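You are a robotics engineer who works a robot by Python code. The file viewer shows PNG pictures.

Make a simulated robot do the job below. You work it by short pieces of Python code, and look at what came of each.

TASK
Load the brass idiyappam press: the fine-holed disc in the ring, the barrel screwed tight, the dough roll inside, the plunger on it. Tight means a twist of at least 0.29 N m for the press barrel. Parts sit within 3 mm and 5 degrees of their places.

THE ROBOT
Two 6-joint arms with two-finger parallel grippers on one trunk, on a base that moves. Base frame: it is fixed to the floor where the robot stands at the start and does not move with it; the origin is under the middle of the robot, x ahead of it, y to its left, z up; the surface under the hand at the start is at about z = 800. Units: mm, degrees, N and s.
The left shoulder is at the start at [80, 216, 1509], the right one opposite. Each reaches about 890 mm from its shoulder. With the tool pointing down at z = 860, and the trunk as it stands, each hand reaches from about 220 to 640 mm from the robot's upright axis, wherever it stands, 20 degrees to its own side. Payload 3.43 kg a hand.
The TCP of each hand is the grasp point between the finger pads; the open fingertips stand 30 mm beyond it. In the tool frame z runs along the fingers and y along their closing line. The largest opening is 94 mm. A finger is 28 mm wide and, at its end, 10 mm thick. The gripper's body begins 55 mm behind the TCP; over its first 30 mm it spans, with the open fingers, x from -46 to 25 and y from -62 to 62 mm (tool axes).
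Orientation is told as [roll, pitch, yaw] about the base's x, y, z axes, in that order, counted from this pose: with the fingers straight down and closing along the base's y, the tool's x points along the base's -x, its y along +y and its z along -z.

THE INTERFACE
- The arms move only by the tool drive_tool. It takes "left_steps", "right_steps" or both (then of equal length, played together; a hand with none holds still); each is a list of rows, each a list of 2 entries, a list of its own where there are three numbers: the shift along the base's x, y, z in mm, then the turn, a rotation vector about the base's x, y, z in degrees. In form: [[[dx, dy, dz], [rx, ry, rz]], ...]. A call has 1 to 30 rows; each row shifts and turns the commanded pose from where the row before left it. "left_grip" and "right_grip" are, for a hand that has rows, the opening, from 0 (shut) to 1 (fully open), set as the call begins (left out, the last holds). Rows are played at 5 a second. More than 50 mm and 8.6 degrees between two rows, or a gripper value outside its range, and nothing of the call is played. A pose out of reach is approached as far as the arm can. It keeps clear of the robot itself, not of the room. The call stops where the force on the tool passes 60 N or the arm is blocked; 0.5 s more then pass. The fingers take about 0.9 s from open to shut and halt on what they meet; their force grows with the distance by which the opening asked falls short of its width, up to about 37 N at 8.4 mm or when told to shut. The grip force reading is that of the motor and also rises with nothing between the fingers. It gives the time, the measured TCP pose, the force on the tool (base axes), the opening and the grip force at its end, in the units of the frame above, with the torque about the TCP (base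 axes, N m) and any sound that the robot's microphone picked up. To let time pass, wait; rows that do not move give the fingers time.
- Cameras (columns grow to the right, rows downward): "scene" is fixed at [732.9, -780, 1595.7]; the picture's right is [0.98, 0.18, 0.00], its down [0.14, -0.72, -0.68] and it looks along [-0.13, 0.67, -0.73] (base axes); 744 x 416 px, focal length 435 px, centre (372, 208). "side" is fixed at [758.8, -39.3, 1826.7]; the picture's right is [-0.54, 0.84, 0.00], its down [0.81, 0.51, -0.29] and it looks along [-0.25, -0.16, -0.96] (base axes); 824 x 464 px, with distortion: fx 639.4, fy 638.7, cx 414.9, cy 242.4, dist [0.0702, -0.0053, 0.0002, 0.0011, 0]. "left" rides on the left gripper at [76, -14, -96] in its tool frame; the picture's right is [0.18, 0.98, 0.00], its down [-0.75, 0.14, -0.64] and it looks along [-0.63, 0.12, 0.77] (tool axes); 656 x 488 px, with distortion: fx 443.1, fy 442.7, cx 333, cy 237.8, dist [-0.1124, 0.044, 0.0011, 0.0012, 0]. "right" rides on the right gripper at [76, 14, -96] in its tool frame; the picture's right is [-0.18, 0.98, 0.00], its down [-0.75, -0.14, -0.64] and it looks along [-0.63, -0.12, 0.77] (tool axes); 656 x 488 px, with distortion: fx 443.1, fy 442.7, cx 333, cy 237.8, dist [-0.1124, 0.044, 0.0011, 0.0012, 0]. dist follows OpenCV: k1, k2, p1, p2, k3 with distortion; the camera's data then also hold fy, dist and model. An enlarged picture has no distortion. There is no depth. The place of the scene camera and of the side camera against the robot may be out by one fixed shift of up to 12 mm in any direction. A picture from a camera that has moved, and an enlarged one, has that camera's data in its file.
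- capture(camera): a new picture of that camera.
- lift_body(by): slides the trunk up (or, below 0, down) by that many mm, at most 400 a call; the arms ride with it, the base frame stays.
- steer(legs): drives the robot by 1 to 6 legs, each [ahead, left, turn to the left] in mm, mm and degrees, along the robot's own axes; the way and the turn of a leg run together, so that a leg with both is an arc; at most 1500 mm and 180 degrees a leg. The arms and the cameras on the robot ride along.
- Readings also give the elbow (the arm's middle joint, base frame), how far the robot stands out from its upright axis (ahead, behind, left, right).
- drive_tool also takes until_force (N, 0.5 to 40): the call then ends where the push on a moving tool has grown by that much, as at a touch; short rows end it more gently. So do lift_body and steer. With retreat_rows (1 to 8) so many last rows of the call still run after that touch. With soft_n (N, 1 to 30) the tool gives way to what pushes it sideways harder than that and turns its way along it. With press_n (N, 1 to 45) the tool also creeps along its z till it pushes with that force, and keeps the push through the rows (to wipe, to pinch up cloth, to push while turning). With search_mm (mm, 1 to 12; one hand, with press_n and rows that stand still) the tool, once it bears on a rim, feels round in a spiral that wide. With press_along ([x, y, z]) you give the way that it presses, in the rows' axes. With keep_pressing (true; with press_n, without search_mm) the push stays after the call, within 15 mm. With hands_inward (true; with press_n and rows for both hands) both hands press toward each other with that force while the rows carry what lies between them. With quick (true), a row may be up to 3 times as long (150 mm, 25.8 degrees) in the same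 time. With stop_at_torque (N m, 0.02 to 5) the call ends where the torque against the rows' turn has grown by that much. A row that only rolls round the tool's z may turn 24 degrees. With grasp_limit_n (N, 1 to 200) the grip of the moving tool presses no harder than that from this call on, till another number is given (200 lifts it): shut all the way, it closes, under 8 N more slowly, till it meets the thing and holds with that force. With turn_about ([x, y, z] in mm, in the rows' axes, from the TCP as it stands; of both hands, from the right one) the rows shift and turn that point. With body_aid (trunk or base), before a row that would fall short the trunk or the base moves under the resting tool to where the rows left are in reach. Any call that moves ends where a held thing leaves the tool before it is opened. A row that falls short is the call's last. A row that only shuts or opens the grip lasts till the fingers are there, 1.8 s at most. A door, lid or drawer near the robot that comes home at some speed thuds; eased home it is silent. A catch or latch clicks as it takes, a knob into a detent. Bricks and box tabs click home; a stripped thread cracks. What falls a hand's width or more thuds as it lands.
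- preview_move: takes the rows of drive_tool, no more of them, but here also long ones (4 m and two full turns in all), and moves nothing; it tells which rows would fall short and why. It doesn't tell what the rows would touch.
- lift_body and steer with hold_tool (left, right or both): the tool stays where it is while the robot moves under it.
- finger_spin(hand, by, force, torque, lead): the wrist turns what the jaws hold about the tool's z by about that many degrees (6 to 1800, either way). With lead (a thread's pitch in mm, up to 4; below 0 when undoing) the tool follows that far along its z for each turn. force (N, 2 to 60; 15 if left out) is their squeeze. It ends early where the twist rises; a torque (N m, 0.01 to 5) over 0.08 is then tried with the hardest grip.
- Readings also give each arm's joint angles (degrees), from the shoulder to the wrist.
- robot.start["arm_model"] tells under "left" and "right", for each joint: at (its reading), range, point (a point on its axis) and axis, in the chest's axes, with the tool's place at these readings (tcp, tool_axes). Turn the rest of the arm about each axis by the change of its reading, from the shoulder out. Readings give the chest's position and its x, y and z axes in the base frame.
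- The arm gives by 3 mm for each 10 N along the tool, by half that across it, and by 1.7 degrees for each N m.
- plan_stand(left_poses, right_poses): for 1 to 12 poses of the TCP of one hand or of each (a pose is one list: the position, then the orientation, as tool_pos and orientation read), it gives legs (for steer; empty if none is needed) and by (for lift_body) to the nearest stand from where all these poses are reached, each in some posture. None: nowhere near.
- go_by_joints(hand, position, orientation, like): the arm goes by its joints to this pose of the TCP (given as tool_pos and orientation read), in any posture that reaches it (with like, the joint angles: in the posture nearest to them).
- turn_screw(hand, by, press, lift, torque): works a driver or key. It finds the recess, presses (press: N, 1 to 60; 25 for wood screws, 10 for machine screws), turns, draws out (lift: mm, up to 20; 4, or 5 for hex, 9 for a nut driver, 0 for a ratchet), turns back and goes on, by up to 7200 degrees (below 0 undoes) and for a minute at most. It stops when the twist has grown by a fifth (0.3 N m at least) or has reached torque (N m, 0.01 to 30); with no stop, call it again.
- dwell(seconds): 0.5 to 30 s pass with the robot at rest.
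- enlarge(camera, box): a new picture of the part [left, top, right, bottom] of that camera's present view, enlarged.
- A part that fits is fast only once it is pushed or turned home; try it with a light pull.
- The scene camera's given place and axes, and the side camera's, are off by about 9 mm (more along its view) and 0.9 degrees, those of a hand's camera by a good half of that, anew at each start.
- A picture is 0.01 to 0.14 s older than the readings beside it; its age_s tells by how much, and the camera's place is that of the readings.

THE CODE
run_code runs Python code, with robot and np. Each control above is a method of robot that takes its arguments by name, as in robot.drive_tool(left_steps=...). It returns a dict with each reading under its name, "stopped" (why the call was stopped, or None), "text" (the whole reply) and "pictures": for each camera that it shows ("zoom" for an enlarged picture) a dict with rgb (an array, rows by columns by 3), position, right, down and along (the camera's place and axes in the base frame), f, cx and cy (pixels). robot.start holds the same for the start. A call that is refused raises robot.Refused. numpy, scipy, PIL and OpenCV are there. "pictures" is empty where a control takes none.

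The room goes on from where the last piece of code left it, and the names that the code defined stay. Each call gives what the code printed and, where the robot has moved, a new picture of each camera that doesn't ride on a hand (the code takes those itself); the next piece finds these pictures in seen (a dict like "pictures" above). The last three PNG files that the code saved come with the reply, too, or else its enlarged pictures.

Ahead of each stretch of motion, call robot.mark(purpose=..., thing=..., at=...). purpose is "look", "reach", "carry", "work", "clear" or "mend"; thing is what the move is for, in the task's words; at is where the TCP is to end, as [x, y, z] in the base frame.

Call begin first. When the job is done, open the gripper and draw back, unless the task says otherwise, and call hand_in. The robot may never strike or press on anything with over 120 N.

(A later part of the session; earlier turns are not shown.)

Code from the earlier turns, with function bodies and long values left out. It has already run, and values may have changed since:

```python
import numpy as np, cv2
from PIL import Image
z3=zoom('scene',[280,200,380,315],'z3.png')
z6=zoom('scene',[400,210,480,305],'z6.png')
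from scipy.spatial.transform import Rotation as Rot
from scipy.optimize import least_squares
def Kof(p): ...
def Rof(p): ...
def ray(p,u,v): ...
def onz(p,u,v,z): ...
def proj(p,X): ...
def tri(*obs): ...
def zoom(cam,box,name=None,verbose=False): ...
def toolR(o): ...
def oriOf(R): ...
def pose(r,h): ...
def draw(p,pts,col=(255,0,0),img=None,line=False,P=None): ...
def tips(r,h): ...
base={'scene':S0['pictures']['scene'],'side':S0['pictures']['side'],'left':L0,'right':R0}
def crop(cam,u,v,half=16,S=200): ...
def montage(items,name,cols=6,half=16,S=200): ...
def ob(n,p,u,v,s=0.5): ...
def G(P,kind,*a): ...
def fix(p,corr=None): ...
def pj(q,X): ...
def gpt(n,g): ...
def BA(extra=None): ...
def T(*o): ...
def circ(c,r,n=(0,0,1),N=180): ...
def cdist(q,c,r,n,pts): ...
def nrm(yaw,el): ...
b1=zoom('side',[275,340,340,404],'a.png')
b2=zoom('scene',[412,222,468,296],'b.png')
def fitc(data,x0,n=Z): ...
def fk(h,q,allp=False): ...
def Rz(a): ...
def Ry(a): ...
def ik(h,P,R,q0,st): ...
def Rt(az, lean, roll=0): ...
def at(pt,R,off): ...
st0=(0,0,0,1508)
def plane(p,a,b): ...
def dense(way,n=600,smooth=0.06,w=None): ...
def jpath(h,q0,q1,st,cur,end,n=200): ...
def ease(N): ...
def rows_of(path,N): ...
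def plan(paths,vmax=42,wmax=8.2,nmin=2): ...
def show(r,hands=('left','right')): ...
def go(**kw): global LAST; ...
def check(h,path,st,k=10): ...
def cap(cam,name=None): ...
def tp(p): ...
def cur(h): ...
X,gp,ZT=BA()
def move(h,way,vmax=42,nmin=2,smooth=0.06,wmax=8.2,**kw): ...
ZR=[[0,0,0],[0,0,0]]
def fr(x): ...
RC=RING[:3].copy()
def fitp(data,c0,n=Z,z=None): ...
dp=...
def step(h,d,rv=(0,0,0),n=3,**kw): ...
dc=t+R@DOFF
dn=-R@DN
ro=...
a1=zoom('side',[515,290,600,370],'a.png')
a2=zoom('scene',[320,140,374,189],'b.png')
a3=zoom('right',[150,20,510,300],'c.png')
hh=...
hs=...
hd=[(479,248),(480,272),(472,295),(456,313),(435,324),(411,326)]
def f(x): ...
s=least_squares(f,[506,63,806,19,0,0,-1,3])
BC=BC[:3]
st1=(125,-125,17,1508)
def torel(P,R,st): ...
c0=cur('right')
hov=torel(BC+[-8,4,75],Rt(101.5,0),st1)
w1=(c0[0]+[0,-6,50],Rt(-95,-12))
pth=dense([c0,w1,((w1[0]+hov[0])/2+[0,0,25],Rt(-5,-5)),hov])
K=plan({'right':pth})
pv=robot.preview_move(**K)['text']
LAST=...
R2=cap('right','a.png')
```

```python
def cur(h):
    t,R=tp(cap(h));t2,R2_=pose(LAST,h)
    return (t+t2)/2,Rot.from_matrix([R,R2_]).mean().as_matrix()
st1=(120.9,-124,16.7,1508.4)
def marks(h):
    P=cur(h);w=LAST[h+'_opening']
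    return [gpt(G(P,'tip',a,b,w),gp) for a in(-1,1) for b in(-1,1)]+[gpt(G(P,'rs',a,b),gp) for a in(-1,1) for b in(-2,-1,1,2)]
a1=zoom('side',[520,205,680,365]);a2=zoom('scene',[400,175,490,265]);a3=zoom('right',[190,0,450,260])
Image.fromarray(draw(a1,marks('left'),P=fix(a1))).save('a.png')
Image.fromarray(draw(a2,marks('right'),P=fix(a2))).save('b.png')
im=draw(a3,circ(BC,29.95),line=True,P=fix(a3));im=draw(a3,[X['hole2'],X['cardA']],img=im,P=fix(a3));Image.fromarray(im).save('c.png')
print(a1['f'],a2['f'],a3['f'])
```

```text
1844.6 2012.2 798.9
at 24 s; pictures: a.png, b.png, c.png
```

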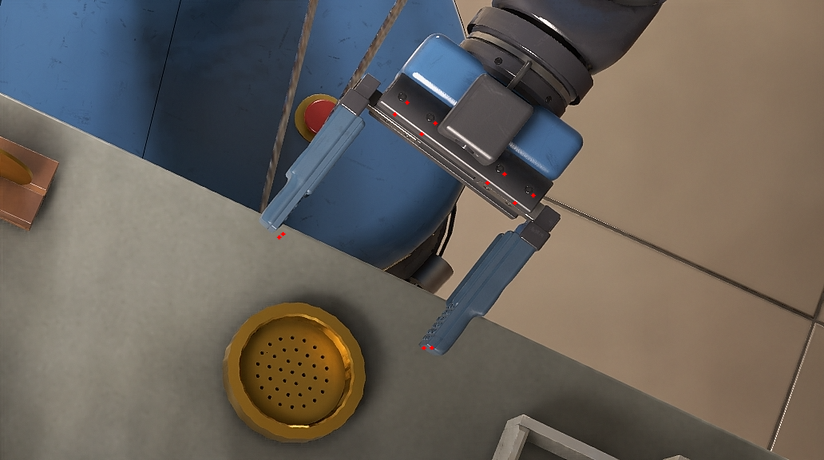

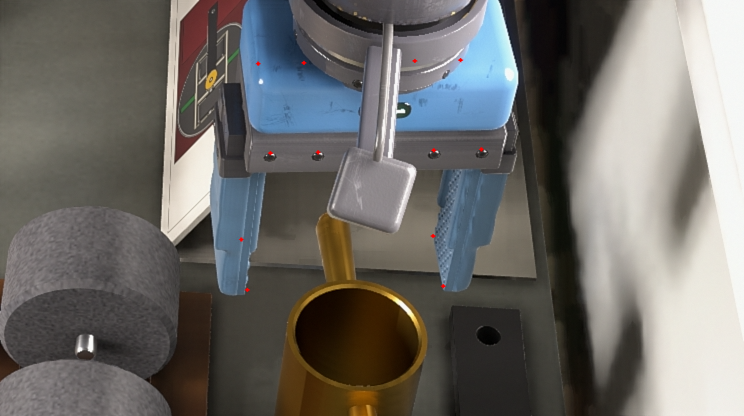

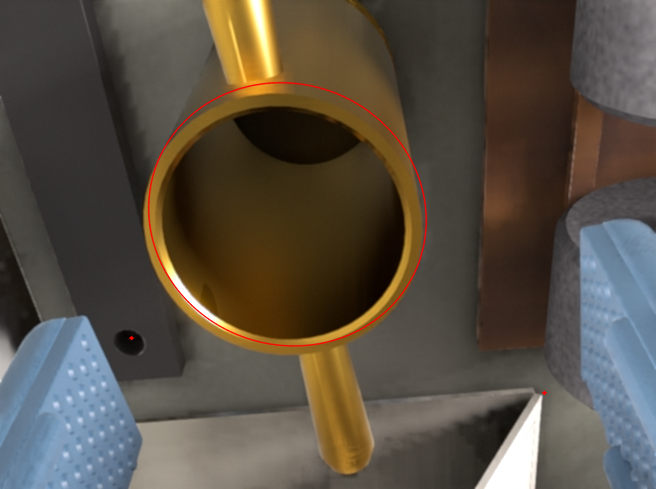

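```python
bo=[(144,222),(160,160),(200,116),(285,93),(360,115),(410,170),(424,235),(405,295),(360,340),(285,354),(205,331),(160,280)]
print(fitp([(a3,29.95,bo)],BC),fitp([(a3,29.95,bo)],BC,z=913.5))
BR=BC+[0.5,1.7,0.5];RR=np.array([507.2,66.8,819.4])
gR=(BR+[0,0,-2],Rt(101.4,0));Rh=Rt(0,80);gL=(np.array([RR[0]-16,RR[1],822.3]),Rh)
cR=cur('right');cL=cur('left')
pr=dense([cR,(gR[0]+[0,0,42],gR[1]),gR]);pl=dense([cL,(gL[0]+[-22,0,10],Rh),gL])
check('right',pr,st1,4);check('left',pl,st1,6)
K=plan({'right':pr,'left':pl},nmin=9);pv=robot.preview_move(**K)['text'];print(pv)
if pv.startswith('every row'):
    robot.mark(purpose='reach',thing='barrel and ring',at=gR[0].tolist())
    r=go(**K)
print(cur('right')[0],gR[0],cur('left')[0],gL[0])
a1=zoom('side',[510,265,630,375],'a.png');a2=zoom('scene',[405,205,480,280],'b.png');R3=cap('right','c.png')
```

```text
(array([ 768.36, -226.47,  916.26]), 0.23) (array([ 768.57, -225.44,  913.5 ]), 0.25)
[  8.  25.   0.  72.  -0. -97. -92.] 0.0 tcp [ 756. -228.  990.] wrist [ 757. -228. 1195.] cam [ 771. -303. 1086.]
[  8.  26.   0.  65.  -0. -91. -92.] 0.0 tcp [ 765. -227.  965.] wrist [ 765. -226. 1170.] cam [ 780. -301. 1061.]
[  8.  28.   0.  58.   0. -85. -92.] 0.0 tcp [ 768. -226.  939.] wrist [ 769. -226. 1144.] cam [ 783. -300. 1035.]
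[  8.  29.   0.  50.   0. -79. -92.] 0.0 tcp [ 768. -226.  912.] wrist [ 769. -226. 1117.] cam [ 783. -300. 1008.]
[-23. -23.   0.  72.  -2.  30.   1.] 0.0 tcp [438.  68. 880.] wrist [239.  94. 922.] cam [329.  82. 825.]
[-27. -20.   0.  66.   8.  33.  -6.] 0.0 tcp [447.  67. 866.] wrist [247.  86. 907.] cam [338.  77. 811.]
[-29. -16.   0.  59.  16.  37. -11.] 0.0 tcp [456.  67. 853.] wrist [255.  78. 891.] cam [347.  73. 796.]
[-32. -12.   0.  51.  21.  42. -13.] 0.0 tcp [465.  67. 839.] wrist [263.  71. 876.] cam [357.  69. 782.]
[-32.  -7.   0.  43.  21.  46. -13.] 0.0 tcp [476.  67. 829.] wrist [275.  67. 865.] cam [369.  67. 771.]
[-31.  -3.   0.  36.  19.  48. -10.] 0.0 tcp [491.  67. 822.] wrist [289.  67. 858.] cam [383.  67. 764.]
every row is in reach
t 26.4 stopped None
left ('tool_pos', [493.0, 64.3, 821.3]) ('orientation', [0.1, -79.9, -0.2]) ('force', [0.8, 0.5, 0.2]) ('ft_torque', [0.04, 0.0, -0.03]) ('opening', 94.3) ('finger_force', 0.2) ('joint angles', [-31.2, -3.6, 0.0, 36.5, 19.4, 48.3, -10.6])
right ('tool_pos', [772.5, -227.1, 910.2]) ('orientation', [0.3, 0.0, 101.3]) ('force', [0.4, -0.2, -0.4]) ('ft_torque', [-0.02, -0.02, 0.0]) ('opening', 79.9) ('finger_force', 0.0) ('joint angles', [7.4, 29.6, 0.0, 49.5, 0.0, -79.3, -92.0])
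["left joints allow a turn about the tool's z of: [160.0, -180.0]", "right joints allow a turn about the tool's z of: [260.0, -80.0]", 'chest position: [125.1, -125.9, 1508.3]']
[ 772.7  -227.64  909.93] [ 768.47 -225.78  911.66] [493.05  64.17 821.11] [491.2  66.8 822.3]
at 26 s; pictures: scene, side, a.png, b.png, c.png
```

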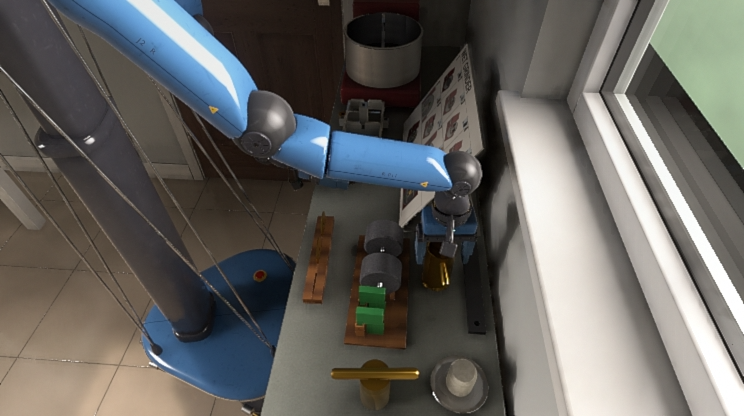

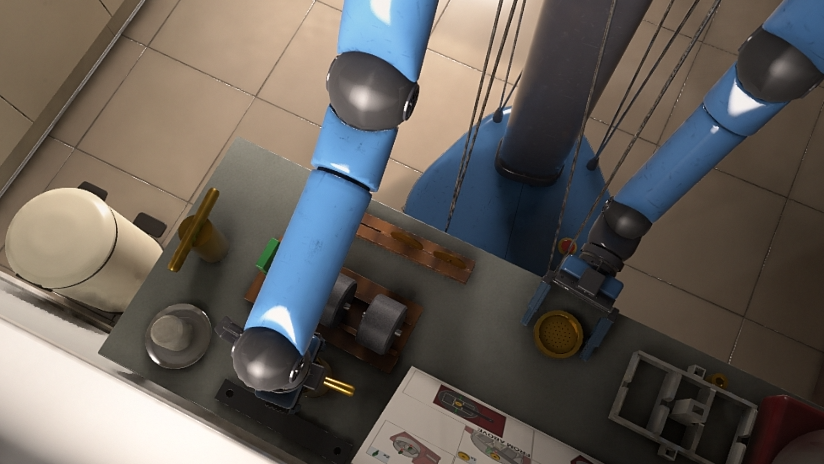

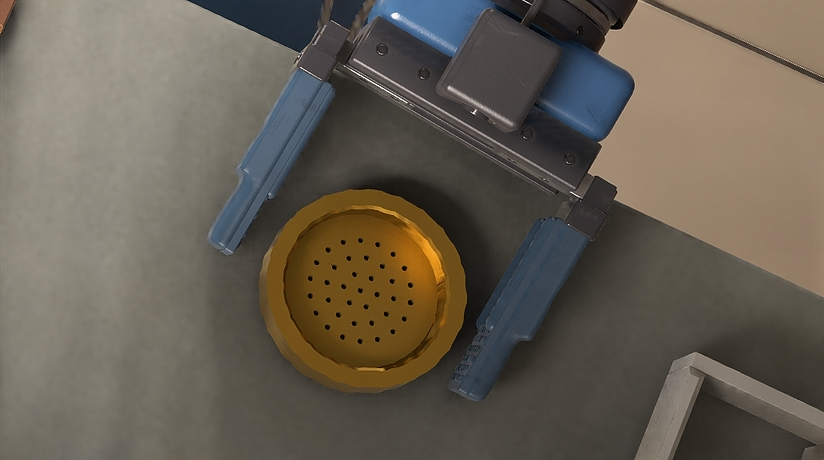

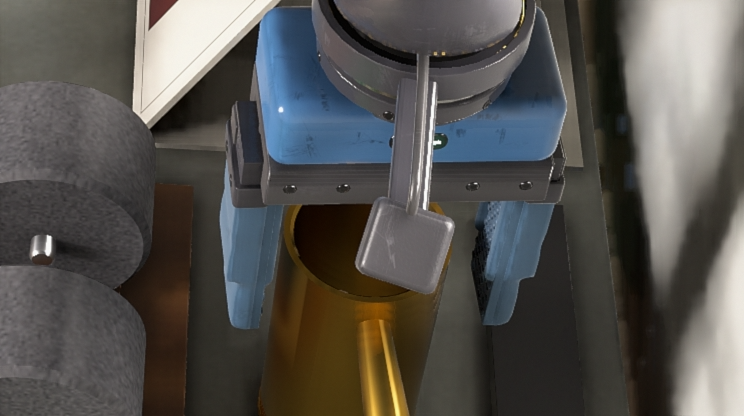

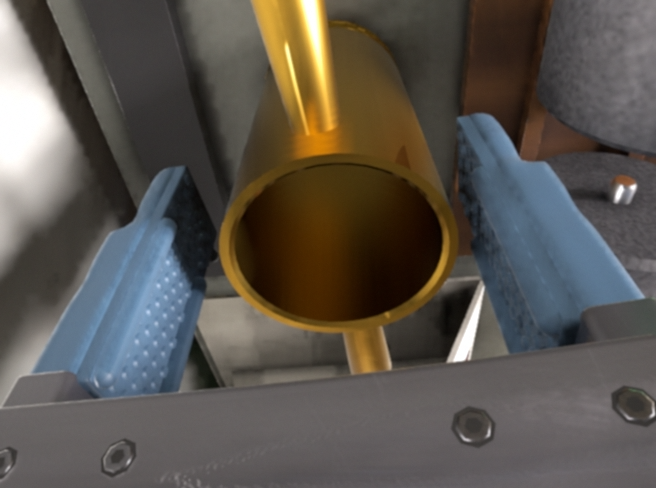

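```python
st1=(125.1,-125.9,16.7,1508.3)
a3=zoom('right',[195,130,485,350],'a.png')
bo=[(219,250),(232,208),(275,170),(340,154),(400,164),(442,193),(458,237),(445,282),(405,317),(340,333),(275,321),(235,289)]
t,R=tp(R3)
for z in(None,t[2]+3.5):
    c,e=fitp([(R3,29.95,bo)],BC,z=z);print(c,e,'in tool',R.T@(c-t))
PLn=cur('left')
for k,uv in((-2,(382,49)),(-1,(423,73)),(1,(527,134)),(2,(570,159))):
    P=gpt(G(PLn,'rs',-1,k),gp);print(P-onz(fix(a1),*uv,P[2]))
for k,uv in((-1,(226,253)),(1,(450,388))):
    P=gpt(G(PLn,'tip',-1,k),gp);print(P-onz(fix(a1),*uv,P[2]))
print(fitp([(a1,37.54,[(267,285),(295,215),(365,189),(430,212),(467,290),(440,360),(372,388),(297,358)])],RC,z=RC[2]),RC)
b=zoom('side',[515,280,620,370],'b.png')
```

```text
[ 769.31 -225.87  913.11] 0.22 in tool [-2.97  3.1  -3.43]
[ 769.31 -225.9   913.17] 0.22 in tool [-2.93  3.1  -3.49]
[2.23 2.68 0.  ]
[2.21 3.   0.  ]
[2.12 2.28 0.  ]
[2.16 2.13 0.  ]
[-0.43  5.28  0.  ]
[-0.33  4.39  0.  ]
(array([506.01,  63.82, 819.43]), 0.41) [506.29  63.41 819.43]
at 26 s; pictures: a.png, b.png
```

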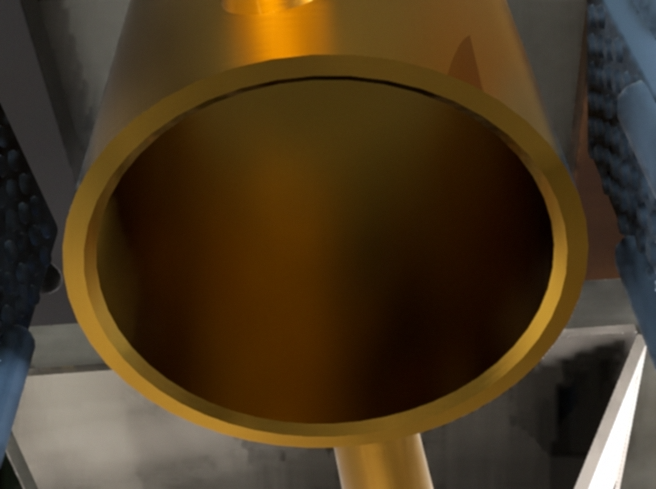

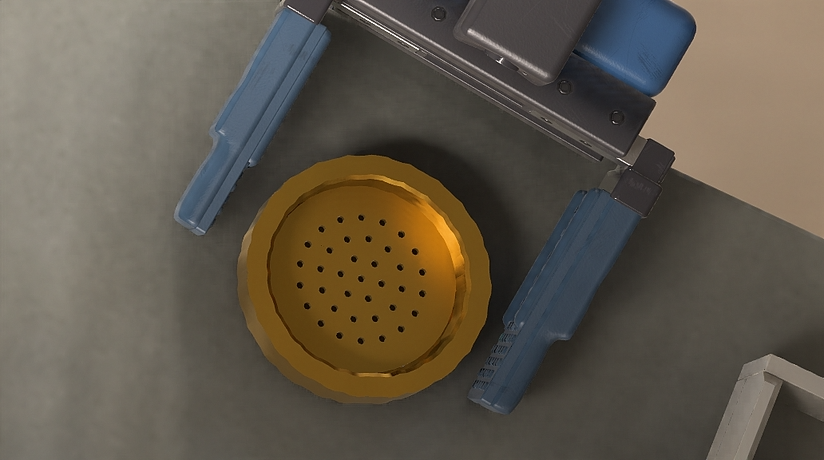

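```python
r=go(right_steps=[[[-1.85,1.0,0],[-0.03,-0.1,0]]]*2,left_steps=[[[0,1.5,0.2],[0,0,0]]]*2)
print(cur('right')[0],cur('left')[0])
r=go(right_steps=[ZR],left_steps=[ZR],right_grip=0,left_grip=0,grasp_limit_n=25)
print(cur('right')[0],cur('left')[0])
a1=zoom('side',[515,280,620,370],'a.png');a2=zoom('scene',[405,205,480,300],'b.png');a3=zoom('right',[195,130,485,350],'c.png')
```

```text
t 27.3 stopped None
left ('tool_pos', [492.8, 68.4, 823.1]) ('orientation', [0.2, -79.9, -0.3]) ('force', [0.2, -0.5, 0.5]) ('ft_torque', [-0.01, -0.04, 0.01]) ('opening', 94.3) ('finger_force', 0.1) ('joint angles', [-30.2, -3.9, 0.0, 37.1, 18.1, 47.9, -10.0])
right ('tool_pos', [768.1, -224.3, 911.0]) ('orientation', [0.2, 0.1, 101.3]) ('force', [0.2, 0.1, 0.4]) ('ft_torque', [0.02, 0.02, -0.04]) ('opening', 79.9) ('finger_force', 0.1) ('joint angles', [7.0, 28.5, 0.0, 51.3, -0.1, -80.0, -91.6])
["left joints allow a turn about the tool's z of: [160.0, -180.0]", "right joints allow a turn about the tool's z of: [260.0, -80.0]", 'chest position: [124.9, -125.7, 1508.3]']
[ 767.55 -224.5   910.65] [492.44  67.95 822.66]
t 28.8 stopped None
left ('tool_pos', [491.7, 67.0, 823.7]) ('orientation', [0.4, -79.9, -0.3]) ('force', [0.8, -0.2, 1.0]) ('ft_torque', [0.03, 0.08, -0.02]) ('opening', 75.2) ('finger_force', 21.3) ('joint angles', [-30.2, -4.1, 0.0, 37.5, 18.2, 47.7, -10.2])
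right ('tool_pos', [767.9, -224.6, 911.3]) ('orientation', [-0.4, 0.1, 101.3]) ('force', [0.9, -0.5, 1.8]) ('ft_torque', [0.01, -0.02, 0.04]) ('opening', 61.5) ('finger_force', 22.2) ('joint angles', [7.1, 27.9, 0.0, 52.4, -0.1, -79.9, -91.7])
["left joints allow a turn about the tool's z of: [160.0, -180.0]", "right joints allow a turn about the tool's z of: [260.0, -80.0]", 'chest position: [125.3, -125.8, 1508.4]']
[ 767.69 -225.16  910.78] [492.1   67.4  823.12]
at 29 s; pictures: scene, side, a.png, b.png, c.png
```

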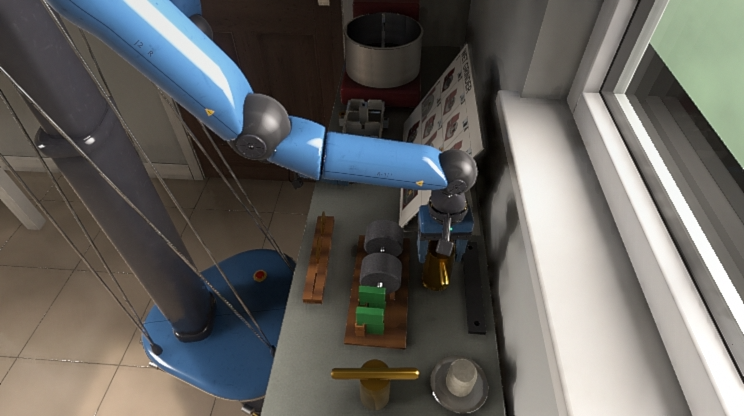

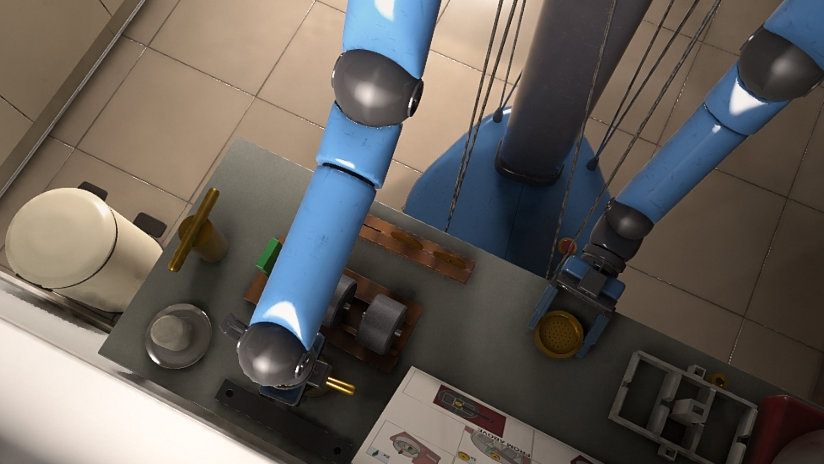

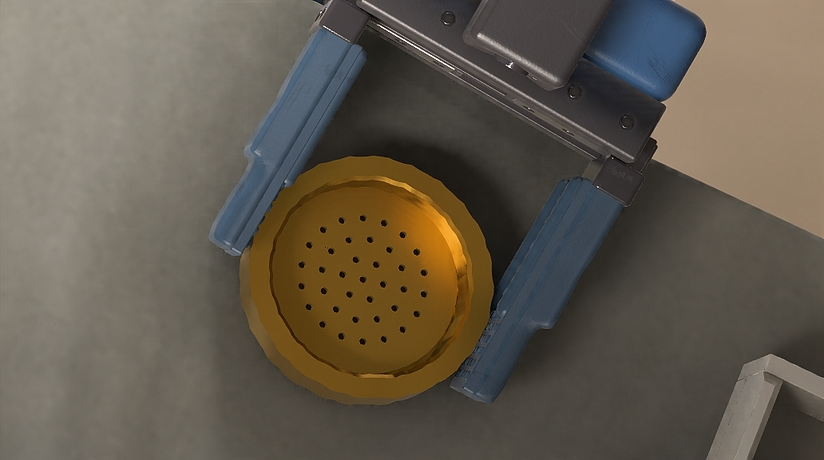

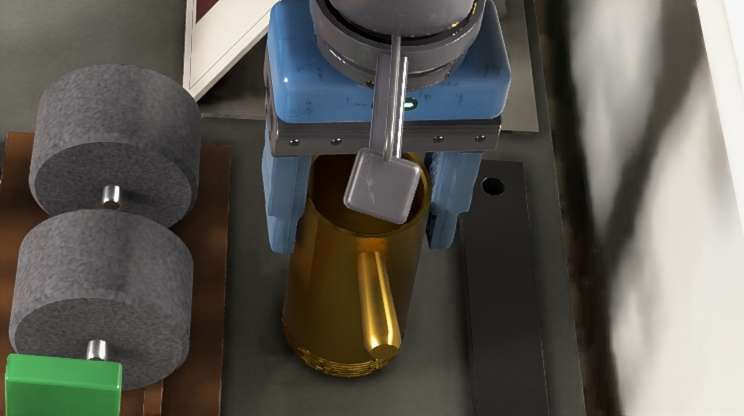

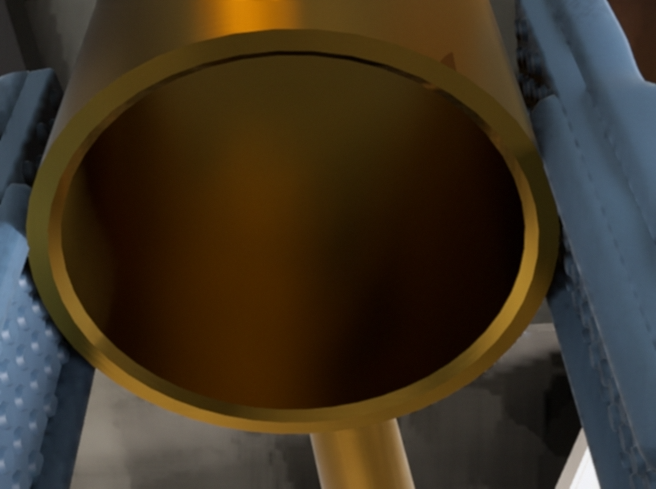

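```python
bo=[(27,235),(45,152),(110,78),(200,40),(300,29),(410,47),(500,105),(545,170),(558,235),(535,320),(470,390),(390,421),(285,435),(180,418),(95,368),(45,300)]
t,R=tp(a3);c,e=fitp([(a3,29.95,bo)],BC);BOFF=R.T@(c-t);print(c,e,'in tool',BOFF,oriOf(R))
Bimg=cap('right')
RC2=fitp([(a1,37.54,[(247,275),(280,190),(365,156),(447,185),(494,285),(462,365),(380,400),(288,366)])],RC,z=RC[2])[0];print(RC2)
c0=cur('right');RR=np.array([507.3,67.3,819.4])
way=[c0,(c0[0]+[-2,0,128],Rt(105,0)),([635,-135,1036],Rt(150,0)),([512,60,990],Rt(214,0)),(RR+[0,0,111+12],Rt(220,0))]
pth=dense(way,smooth=0.04);check('right',pth,st1,14)
K=plan({'right':pth},vmax=32);pv=robot.preview_move(**K)['text'];print(len(K['right_steps']),pv)
```

```text
[ 767.73 -226.39  913.85] 0.21 in tool [ 0.72 -0.14 -3.58] [ -0.37   0.17 101.32]
[506.38  64.43 819.43]
[  7.  28.   0.  52.  -0. -80. -92.] 0.0 tcp [ 768. -225.  911.] wrist [ 766. -225. 1116.] cam [ 782. -300. 1007.]
[  7.  26.   0.  67.  -0. -93. -94.] 0.0 tcp [ 767. -225.  971.] wrist [ 766. -225. 1176.] cam [ 783. -299. 1067.]
[   7.   25.    0.   77.   -0. -102.  -96.] 0.0 tcp [ 761. -222. 1022.] wrist [ 761. -222. 1227.] cam [ 782. -295. 1118.]
[   4.   22.    0.   85.    0. -107. -102.] 0.0 tcp [ 738. -206. 1038.] wrist [ 738. -206. 1243.] cam [ 769. -275. 1134.]
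[   1.   18.    0.   91.    0. -109. -110.] 0.0 tcp [ 707. -184. 1038.] wrist [ 707. -184. 1243.] cam [ 751. -246. 1134.]
[  -3.   14.    0.   96.    0. -110. -117.] 0.0 tcp [ 675. -163. 1037.] wrist [ 675. -163. 1242.] cam [ 730. -215. 1133.]
[  -7.   11.    0.  100.    0. -111. -123.] 0.0 tcp [ 645. -140. 1036.] wrist [ 645. -140. 1241.] cam [ 709. -182. 1132.]
[ -12.   10.    0.  101.    0. -111. -129.] 0.0 tcp [ 620. -111. 1030.] wrist [ 620. -111. 1235.] cam [ 691. -140. 1126.]
[ -18.    9.    0.  100.    0. -109. -134.] 0.0 tcp [ 599.  -79. 1023.] wrist [ 599.  -79. 1228.] cam [ 674.  -94. 1119.]
[ -23.   10.    0.   98.    0. -108. -139.] 0.0 tcp [ 579.  -46. 1015.] wrist [ 579.  -46. 1220.] cam [ 655.  -47. 1111.]
[ -28.   11.    0.   96.    0. -106. -145.] 0.0 tcp [ 558.  -13. 1007.] wrist [ 558.  -13. 1212.] cam [ 633.    0. 1103.]
[ -34.   12.    0.   92.    0. -104. -151.] 0.0 tcp [537.  20. 999.] wrist [ 537.   20. 1204.] cam [ 608.   47. 1095.]
[ -38.   14.    0.   87.    0. -101. -157.] 0.0 tcp [518.  50. 986.] wrist [ 518.   50. 1191.] cam [ 583.   89. 1082.]
[ -40.   15.    0.   78.    0.  -93. -163.] 0.0 tcp [507.  67. 942.] wrist [ 507.   67. 1147.] cam [ 566.  116. 1038.]
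26 every row is in reach
at 29 s; pictures: scene, side
```

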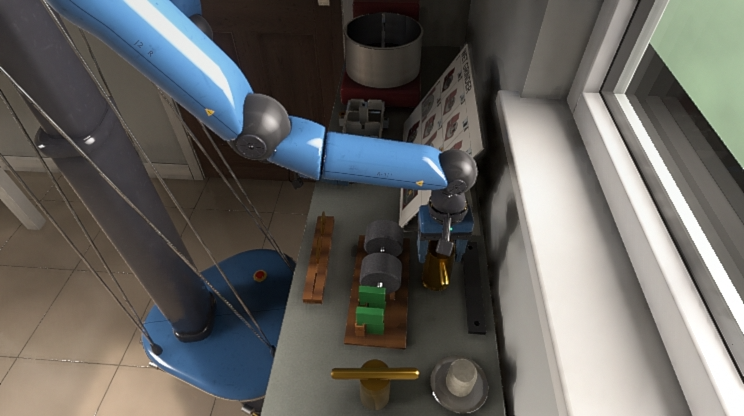

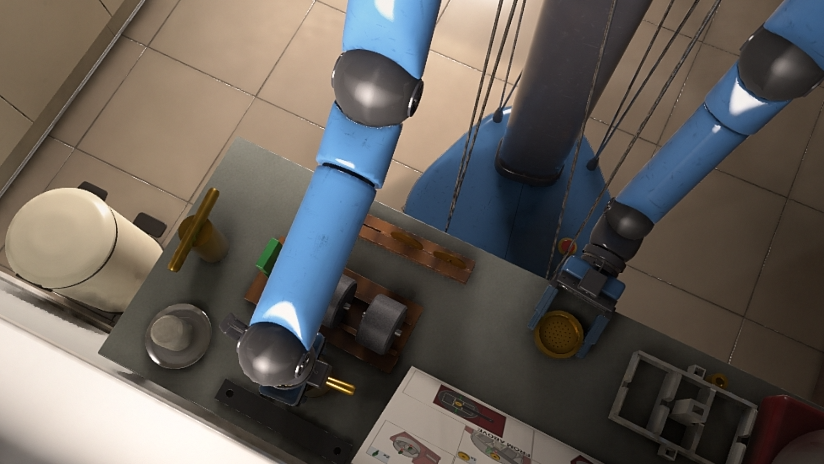

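```python
robot.mark(purpose='carry',thing='barrel',at=[507,67,921])
r=go(**K)
t,R=cur('right');print(t,oriOf(R))
a1=zoom('side',[500,270,630,385],'a.png');a2=zoom('scene',[305,115,390,195],'b.png');R4=cap('right')
Image.fromarray(np.hstack([Bimg['rgb'],R4['rgb']])).save('c.png')
```

```text
t 34.4 stopped None
right ('tool_pos', [507.6, 68.5, 942.0]) ('orientation', [0.9, 0.0, -140.0]) ('force', [0.1, -2.9, 1.0]) ('ft_torque', [-0.22, -0.14, -0.08]) ('opening', 60.8) ('finger_force', 19.6) ('joint angles', [-40.9, 15.3, 0.0, 77.6, -0.9, -93.1, -162.5])
["right joints allow a turn about the tool's z of: [330.0, -10.0]", 'chest position: [124.8, -126.2, 1508.4]']
[507.68  67.85 942.23] [   0.93    0.01 -140.  ]
at 34 s; pictures: scene, side, a.png, b.png, c.png
```

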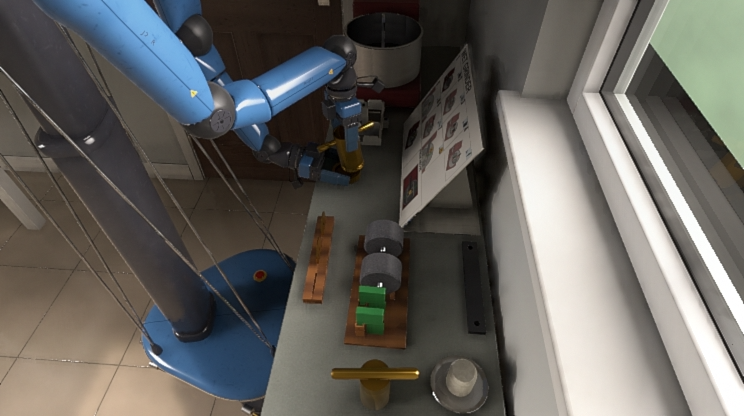

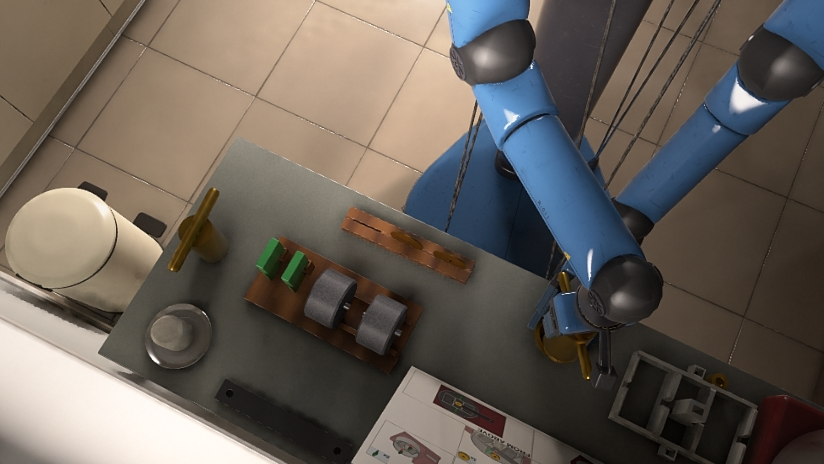

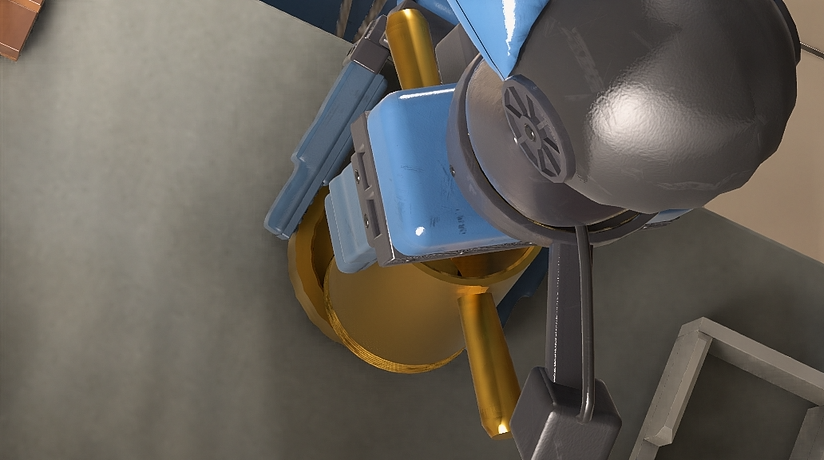

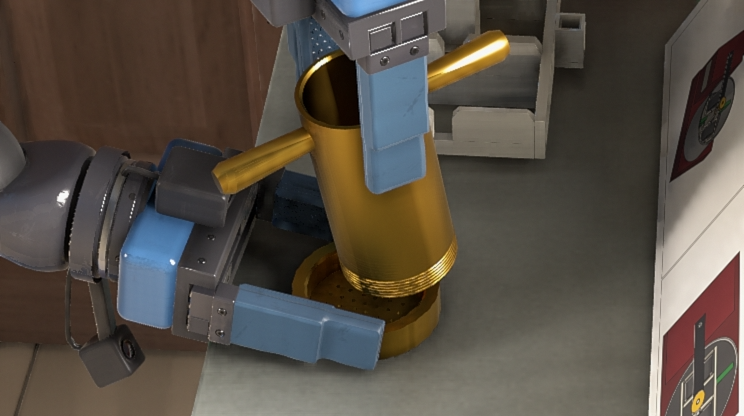

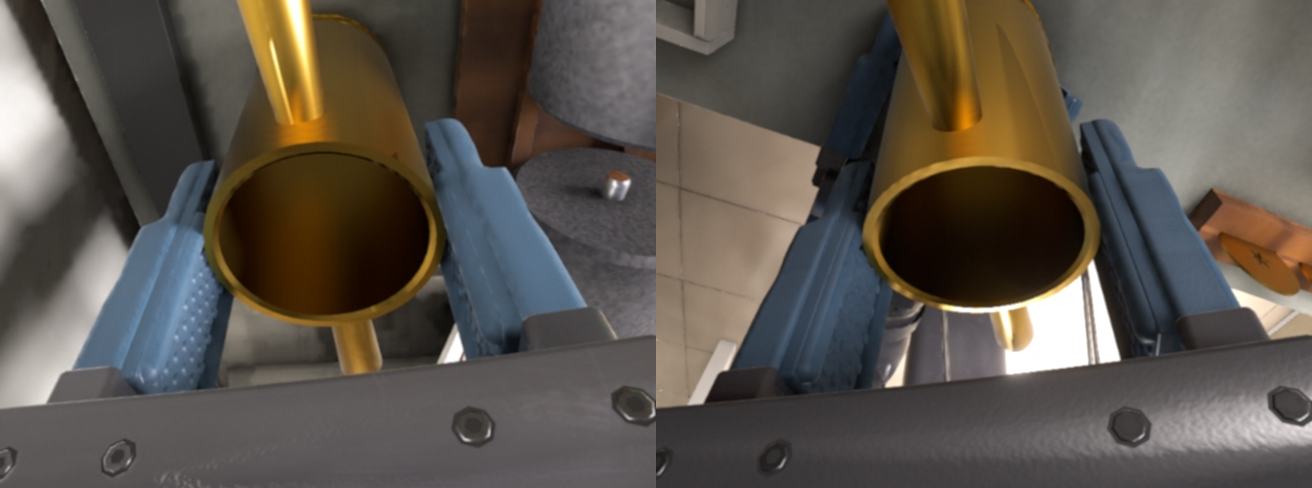

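```python
a3=zoom('right',[170,110,490,350],'a.png')
a2=zoom('scene',[320,120,380,190],'b.png')
sd=cap('side');df=np.abs(cv2.GaussianBlur(sd['rgb'],(0,0),1).astype(int)-cv2.GaussianBlur(base['side']['rgb'],(0,0),1)).clip(0,60)*4
zz=zoom('scene',[280,200,380,315])
df2=np.abs(cv2.GaussianBlur(zz['rgb'],(0,0),1).astype(int)-cv2.GaussianBlur(z3['rgb'],(0,0),1)).clip(0,60)*4
Image.fromarray(np.vstack([df[:,:744],df2]).astype(np.uint8)).save('c.png')
print(LAST['text'])
print('roller',fitc([(z3,[(480,290),(500,262),(550,250),(605,268),(626,305),(600,335)]),(R2,[(442,135),(465,100),(520,91),(575,103),(599,130),(575,150)])],[657,-290,857,40],n=[-0.1,1,0]))
```

```text
clock: 34.4
left_tool_pos: [491.5, 67.1, 823.5]
left_orientation: [-0.6, -79.9, 0.5]
left_force: [-0.2, 2.5, 0.1]
left_ft_torque: [-0.07, 0.07, -0.01]
left_opening: 75.2
left_finger_force: 21.6
left_joint angles: [-30.1, -4.0, 0.0, 37.3, 18.0, 47.8, -9.8]
left_elbow: [152.4, 102.8, 1142.6]
right_tool_pos: [507.6, 68.5, 942.0]
right_orientation: [0.9, 0.0, -140.0]
right_force: [0.1, -2.9, 1.0]
right_ft_torque: [-0.22, -0.14, -0.08]
right_opening: 60.8
right_finger_force: 19.6
right_joint angles: [-40.9, 15.3, 0.0, 77.6, -0.9, -93.1, -162.5]
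right_elbow: [334.1, -201.1, 1171.3]
right joints allow a turn about the tool's z of: [330.0, -10.0]
trunk travel left (down, up): [-840.0, 0.0]
robot x, y, heading: [131.6, -126.4, 16.6]
stands out: [522.0, 398.0, 347.0, 377.0]
chest position: [124.8, -126.2, 1508.4]
chest axes: [[0.9581, 0.2864, 0.0], [-0.2864, 0.9581, 0.0002], [0.0, -0.0002, 1.0]]
roller (array([ 719.02, -367.98, 1116.27,  135.42]), 7.93)
at 34 s; pictures: a.png, b.png, c.png
```

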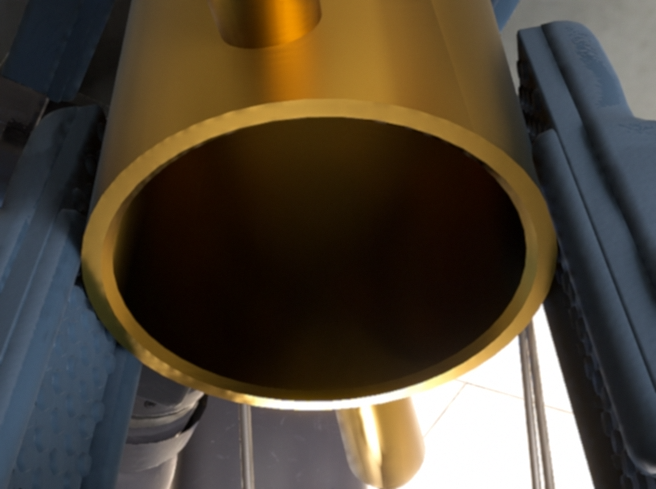

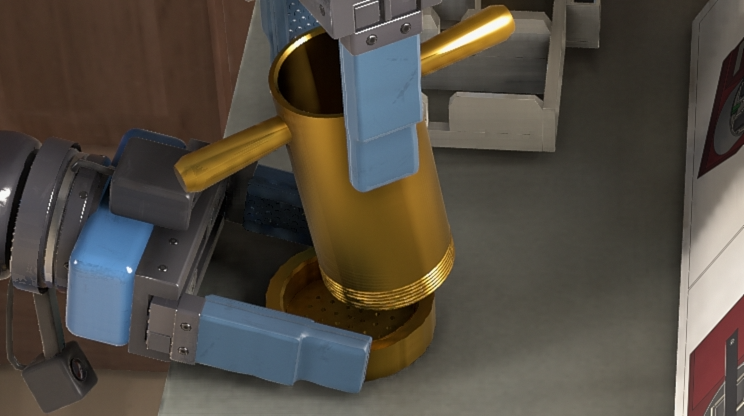

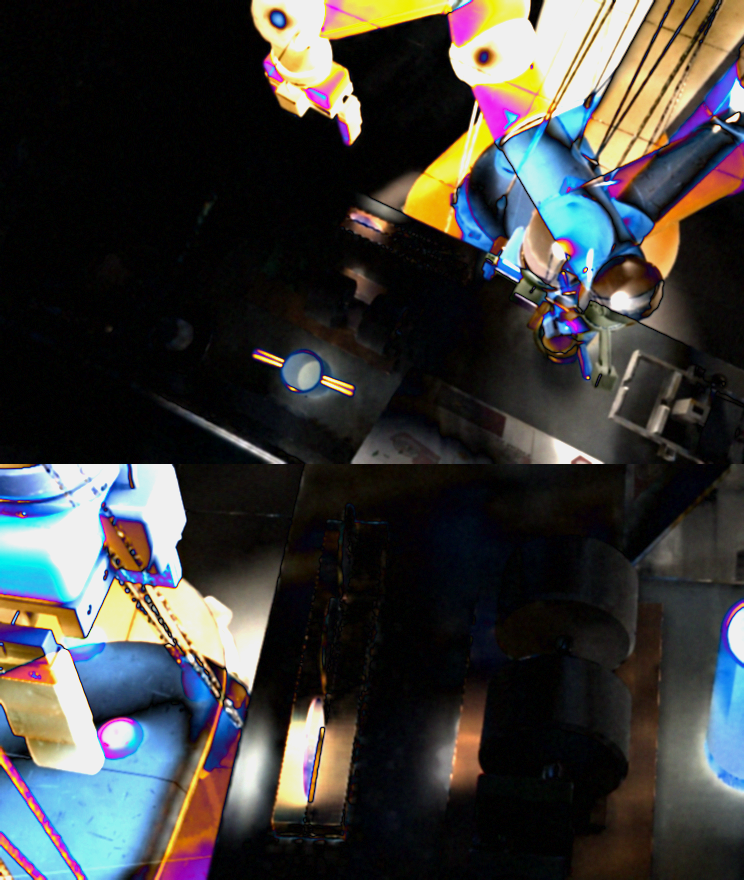

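```python
OFFS=np.array([0.9,3.0,0])  # robot frame minus fixed-camera frame near the ring
top_h=[(82,255),(100,198),(165,138),(250,106),(325,99),(420,114),(500,158),(545,210),(556,255),(535,315),(470,372),(390,402),(310,410),(210,396),(130,350),(92,300)]
top_s=[(268,72),(285,45),(318,26),(275,98),(300,114),(335,118)]
bot_s=[(322,285),(350,305),(380,310),(420,300),(447,277)]
bot_d=[(326,310),(345,345),(375,367),(410,374),(445,365)]
def f(x):
    n=np.array([x[3],x[4],1]);n/=np.linalg.norm(n);b=x[:3]-112.5*n
    return np.r_[cdist(fix(a3),x[:3]+OFFS+x[5:8],29.95,n,top_h),cdist(fix(a2),x[:3],29.95,n,top_s),cdist(fix(a2),b,30.2,n,bot_s),cdist(fix(a1),b,30.2,n,bot_d),x[5:8]/3]
s=least_squares(f,[505,62,945,-.1,-.1,0,0,0]);x=s.x;print(x,np.std(s.fun));n=np.array([x[3],x[4],1]);n/=np.linalg.norm(n)
t,R=cur('right');print('tilt',np.degrees(np.arccos(n[2])),'bottom',x[:3]-113.5*n,'axis in tool',np.round(R.T@-n,3).tolist(),'top in tool',R.T@(x[:3]+OFFS+x[5:8]-t))
print(T((a2,183,180),(a1,404,10)),T((a2,508,19),(a1,503,433)))
s2=least_squares(lambda x:cdist(fix(a3),x[:3],29.95,[x[3],x[4],1],top_h),[505,65,945,-.1,-.1]);print(s2.x)
```

```text
[506.93  65.61 944.32  -0.13  -0.08  -1.61  -2.28  -1.07] 0.30373139109702335
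tilt 8.6194306075001 bottom [521.4   74.55 832.11] axis in tool [0.148, 0.006, 0.989] top in tool [-2.09  0.24 -1.02]
(array([449.86,  15.71, 918.33]), [1.6, 1.6]) (array([569.58, 113.09, 942.45]), [0.1, 0.1])
[505.99  66.25 942.95  -0.13  -0.07]
at 34 s; pictures: none, as the robot has not moved
```

```python
robot.mark(purpose='mend',thing='barrel',at=[508,67,937])
topv=R@np.array([-2.09,0.24,-1.02]);ax=np.cross(n,[0,0,1]);ax/=np.linalg.norm(ax)
rows=[[[0,0,0],(ax*9.1*k).tolist()] for k in (0.2,0.3,0.3,0.2)]+[[[0,0,0],[0,0,0]]]
for i,k in((2,0.2),(3,0.4),(4,0.4)): rows[i][0]=(np.array([-0.5,-1.4,-6])*k).tolist()
r=go(right_steps=rows,turn_about=topv.tolist());print(r['left_force'])
t,R=cur('right');print(t,oriOf(R))
a1=zoom('side',[515,285,615,380],'a.png');a2=zoom('scene',[320,120,380,190],'b.png');a3=zoom('right',[170,0,490,350],'c.png')
```

```text
t 35.7 stopped None
right ('tool_pos', [505.9, 66.8, 935.2]) ('orientation', [-1.1, -8.9, -139.9]) ('force', [-0.1, 0.1, -4.7]) ('ft_torque', [0.01, 0.03, -0.05]) ('opening', 60.8) ('finger_force', 19.9) ('joint angles', [-39.0, 20.2, 0.0, 68.6, 3.5, -97.1, -164.1])
["right joints allow a turn about the tool's z of: [330.0, 0.0]", 'chest position: [125.2, -125.6, 1508.3]']
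[-0.2, -0.6, -1.0]
[506.26  66.79 934.95] [  -1.13   -8.88 -139.89]
at 36 s; pictures: scene, side, a.png, b.png, c.png
```

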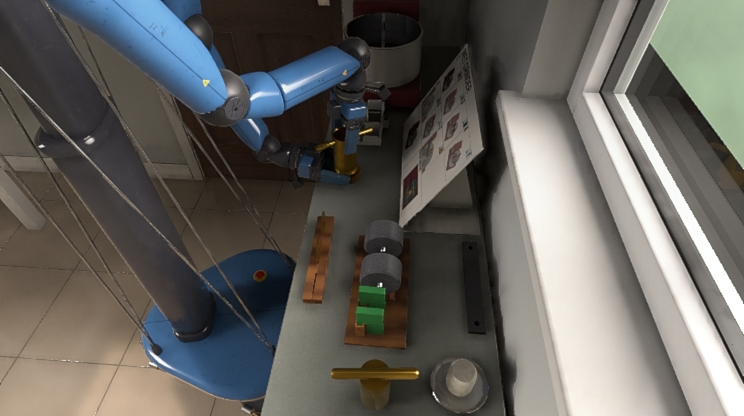

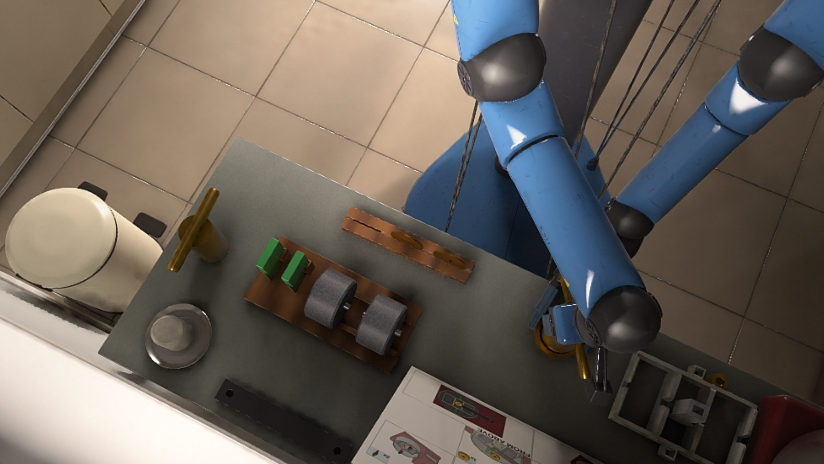

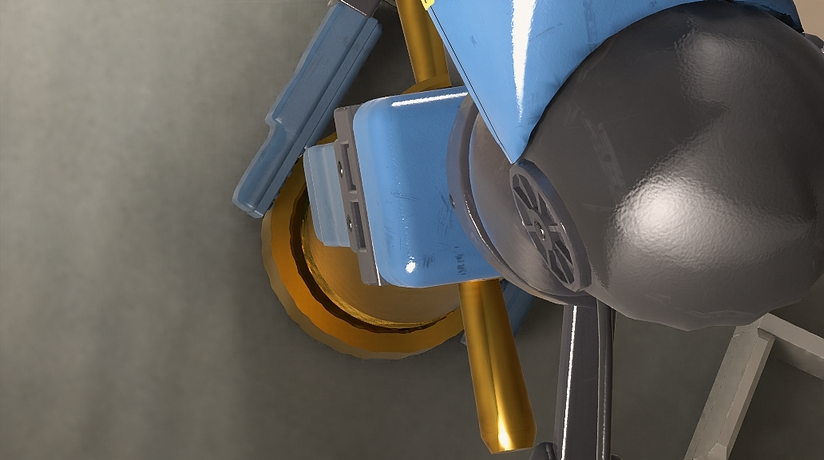

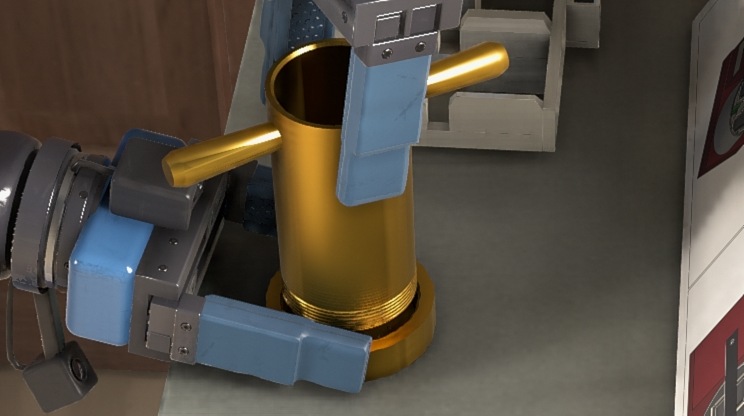

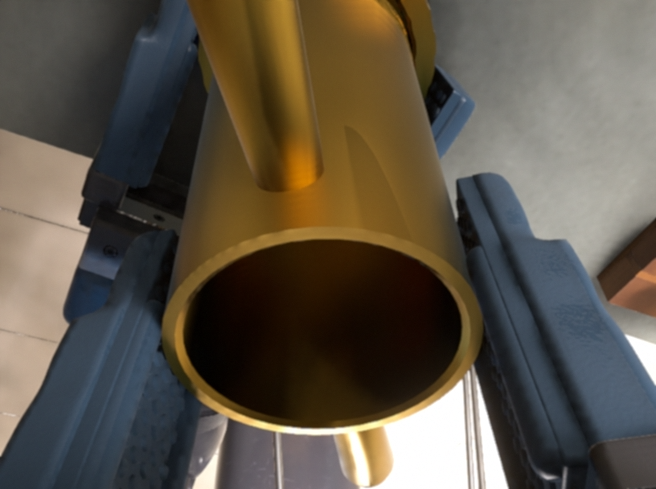

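```python
top_s=[(266,88),(278,62),(305,45),(340,39),(275,110),(300,123),(335,128)];bot_s=[(290,308),(320,324),(355,331),(390,321),(414,297)]
bot_d=[(302,235),(308,270),(335,305),(370,325),(405,329),(440,320)]
top_h=[(161,335),(180,285),(240,242),(325,227),(400,238),(460,275),(484,325),(465,380),(400,422),(320,436),(235,421),(180,382)]
s=least_squares(f,[505,62,938,0,0,0,0,0]);x=s.x;print(x,np.std(s.fun));n=np.array([x[3],x[4],1]);n/=np.linalg.norm(n)
print('tilt',np.degrees(n[:2]),'bottom',x[:3]-113.5*n,'axis in tool',np.round(R.T@-n,3).tolist(),'top in tool',R.T@(x[:3]+OFFS+x[5:8]-t))
print('bottom alone',fitc([(a2,bot_s),(a1,bot_d)],[506,64,825,30]))
print('ring',fitp([(a1,31.5,[(290,245),(303,283),(335,315),(370,332),(410,333)]),(a2,37.54,[(434,290),(420,328),(385,349),(266,300)])],RC,z=RC[2]),RC2)
b=zoom('scene',[330,160,364,188]);im=draw(b,circ(RC2,31.5),(0,255,0),None,True,fix(b));Image.fromarray(np.vstack([b['rgb'],im])).save('a.png')
```

```text
[506.41  64.91 937.14   0.01  -0.01  -1.31  -1.73  -0.5 ] 0.2981191842047627
tilt [ 0.44 -0.66] bottom [505.54  66.21 823.66] axis in tool [0.156, 0.006, 0.988] top in tool [-0.86  0.27 -1.59]
bottom alone (array([505.8 ,  66.19, 824.14,  29.85]), 0.38)
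ring (array([505.97,  64.19, 819.43]), 0.42) [506.38  64.43 819.43]
at 36 s; pictures: a.png
```

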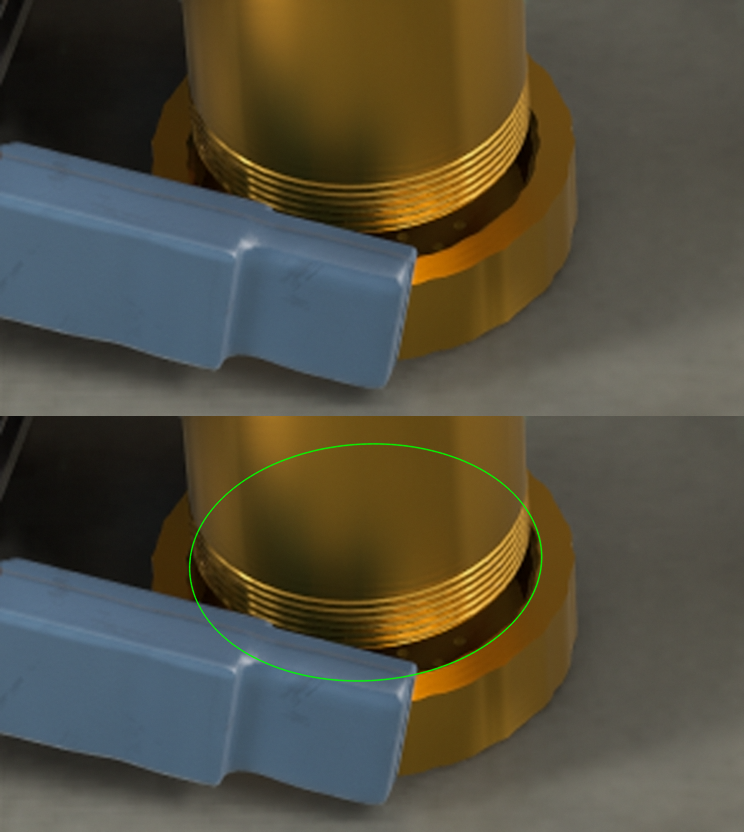

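```python
robot.mark(purpose='carry',thing='barrel',at=[506,66,921])
rows=[[[-0.05,-0.3,-0.5],[-0.33,-0.2,0]]]*2+[[[0,0,-1.6],[0,0,0]]]*11
r=go(right_steps=rows,until_force=6);print(r['left_force'],r['left_ft_torque'])
t,R=cur('right');print(t,oriOf(R))
a1=zoom('side',[515,285,615,380],'a.png');a2=zoom('scene',[320,120,380,190],'b.png');b=zoom('scene',[330,160,364,188],'c.png')
```

```text
t 38.5 stopped stopped in row 11 (right hand): the force on the tool changed by as much as was asked; the commanded pose now lies on the row's line, as far along as the tool got
right ('tool_pos', [506.8, 66.9, 923.3]) ('orientation', [-0.2, -9.5, -139.9]) ('force', [-0.6, 0.1, -4.9]) ('ft_torque', [0.09, 0.03, -0.01]) ('opening', 60.8) ('finger_force', 20.0) ('joint angles', [-39.3, 21.0, 0.0, 65.3, 2.8, -95.3, -164.0])
["right joints allow a turn about the tool's z of: [330.0, 0.0]", 'chest position: [125.2, -125.6, 1508.3]', "stopped in row 11 (right hand): the force on the tool changed by as much as was asked; the commanded pose now lies on the row's line, as far along as the tool got"]
[-0.6, -0.9, 1.7] [-0.06, -0.1, -0.05]
[507.13  66.57 923.26] [  -0.25   -9.42 -139.96]
at 38 s; pictures: scene, side, a.png, b.png, c.png
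```

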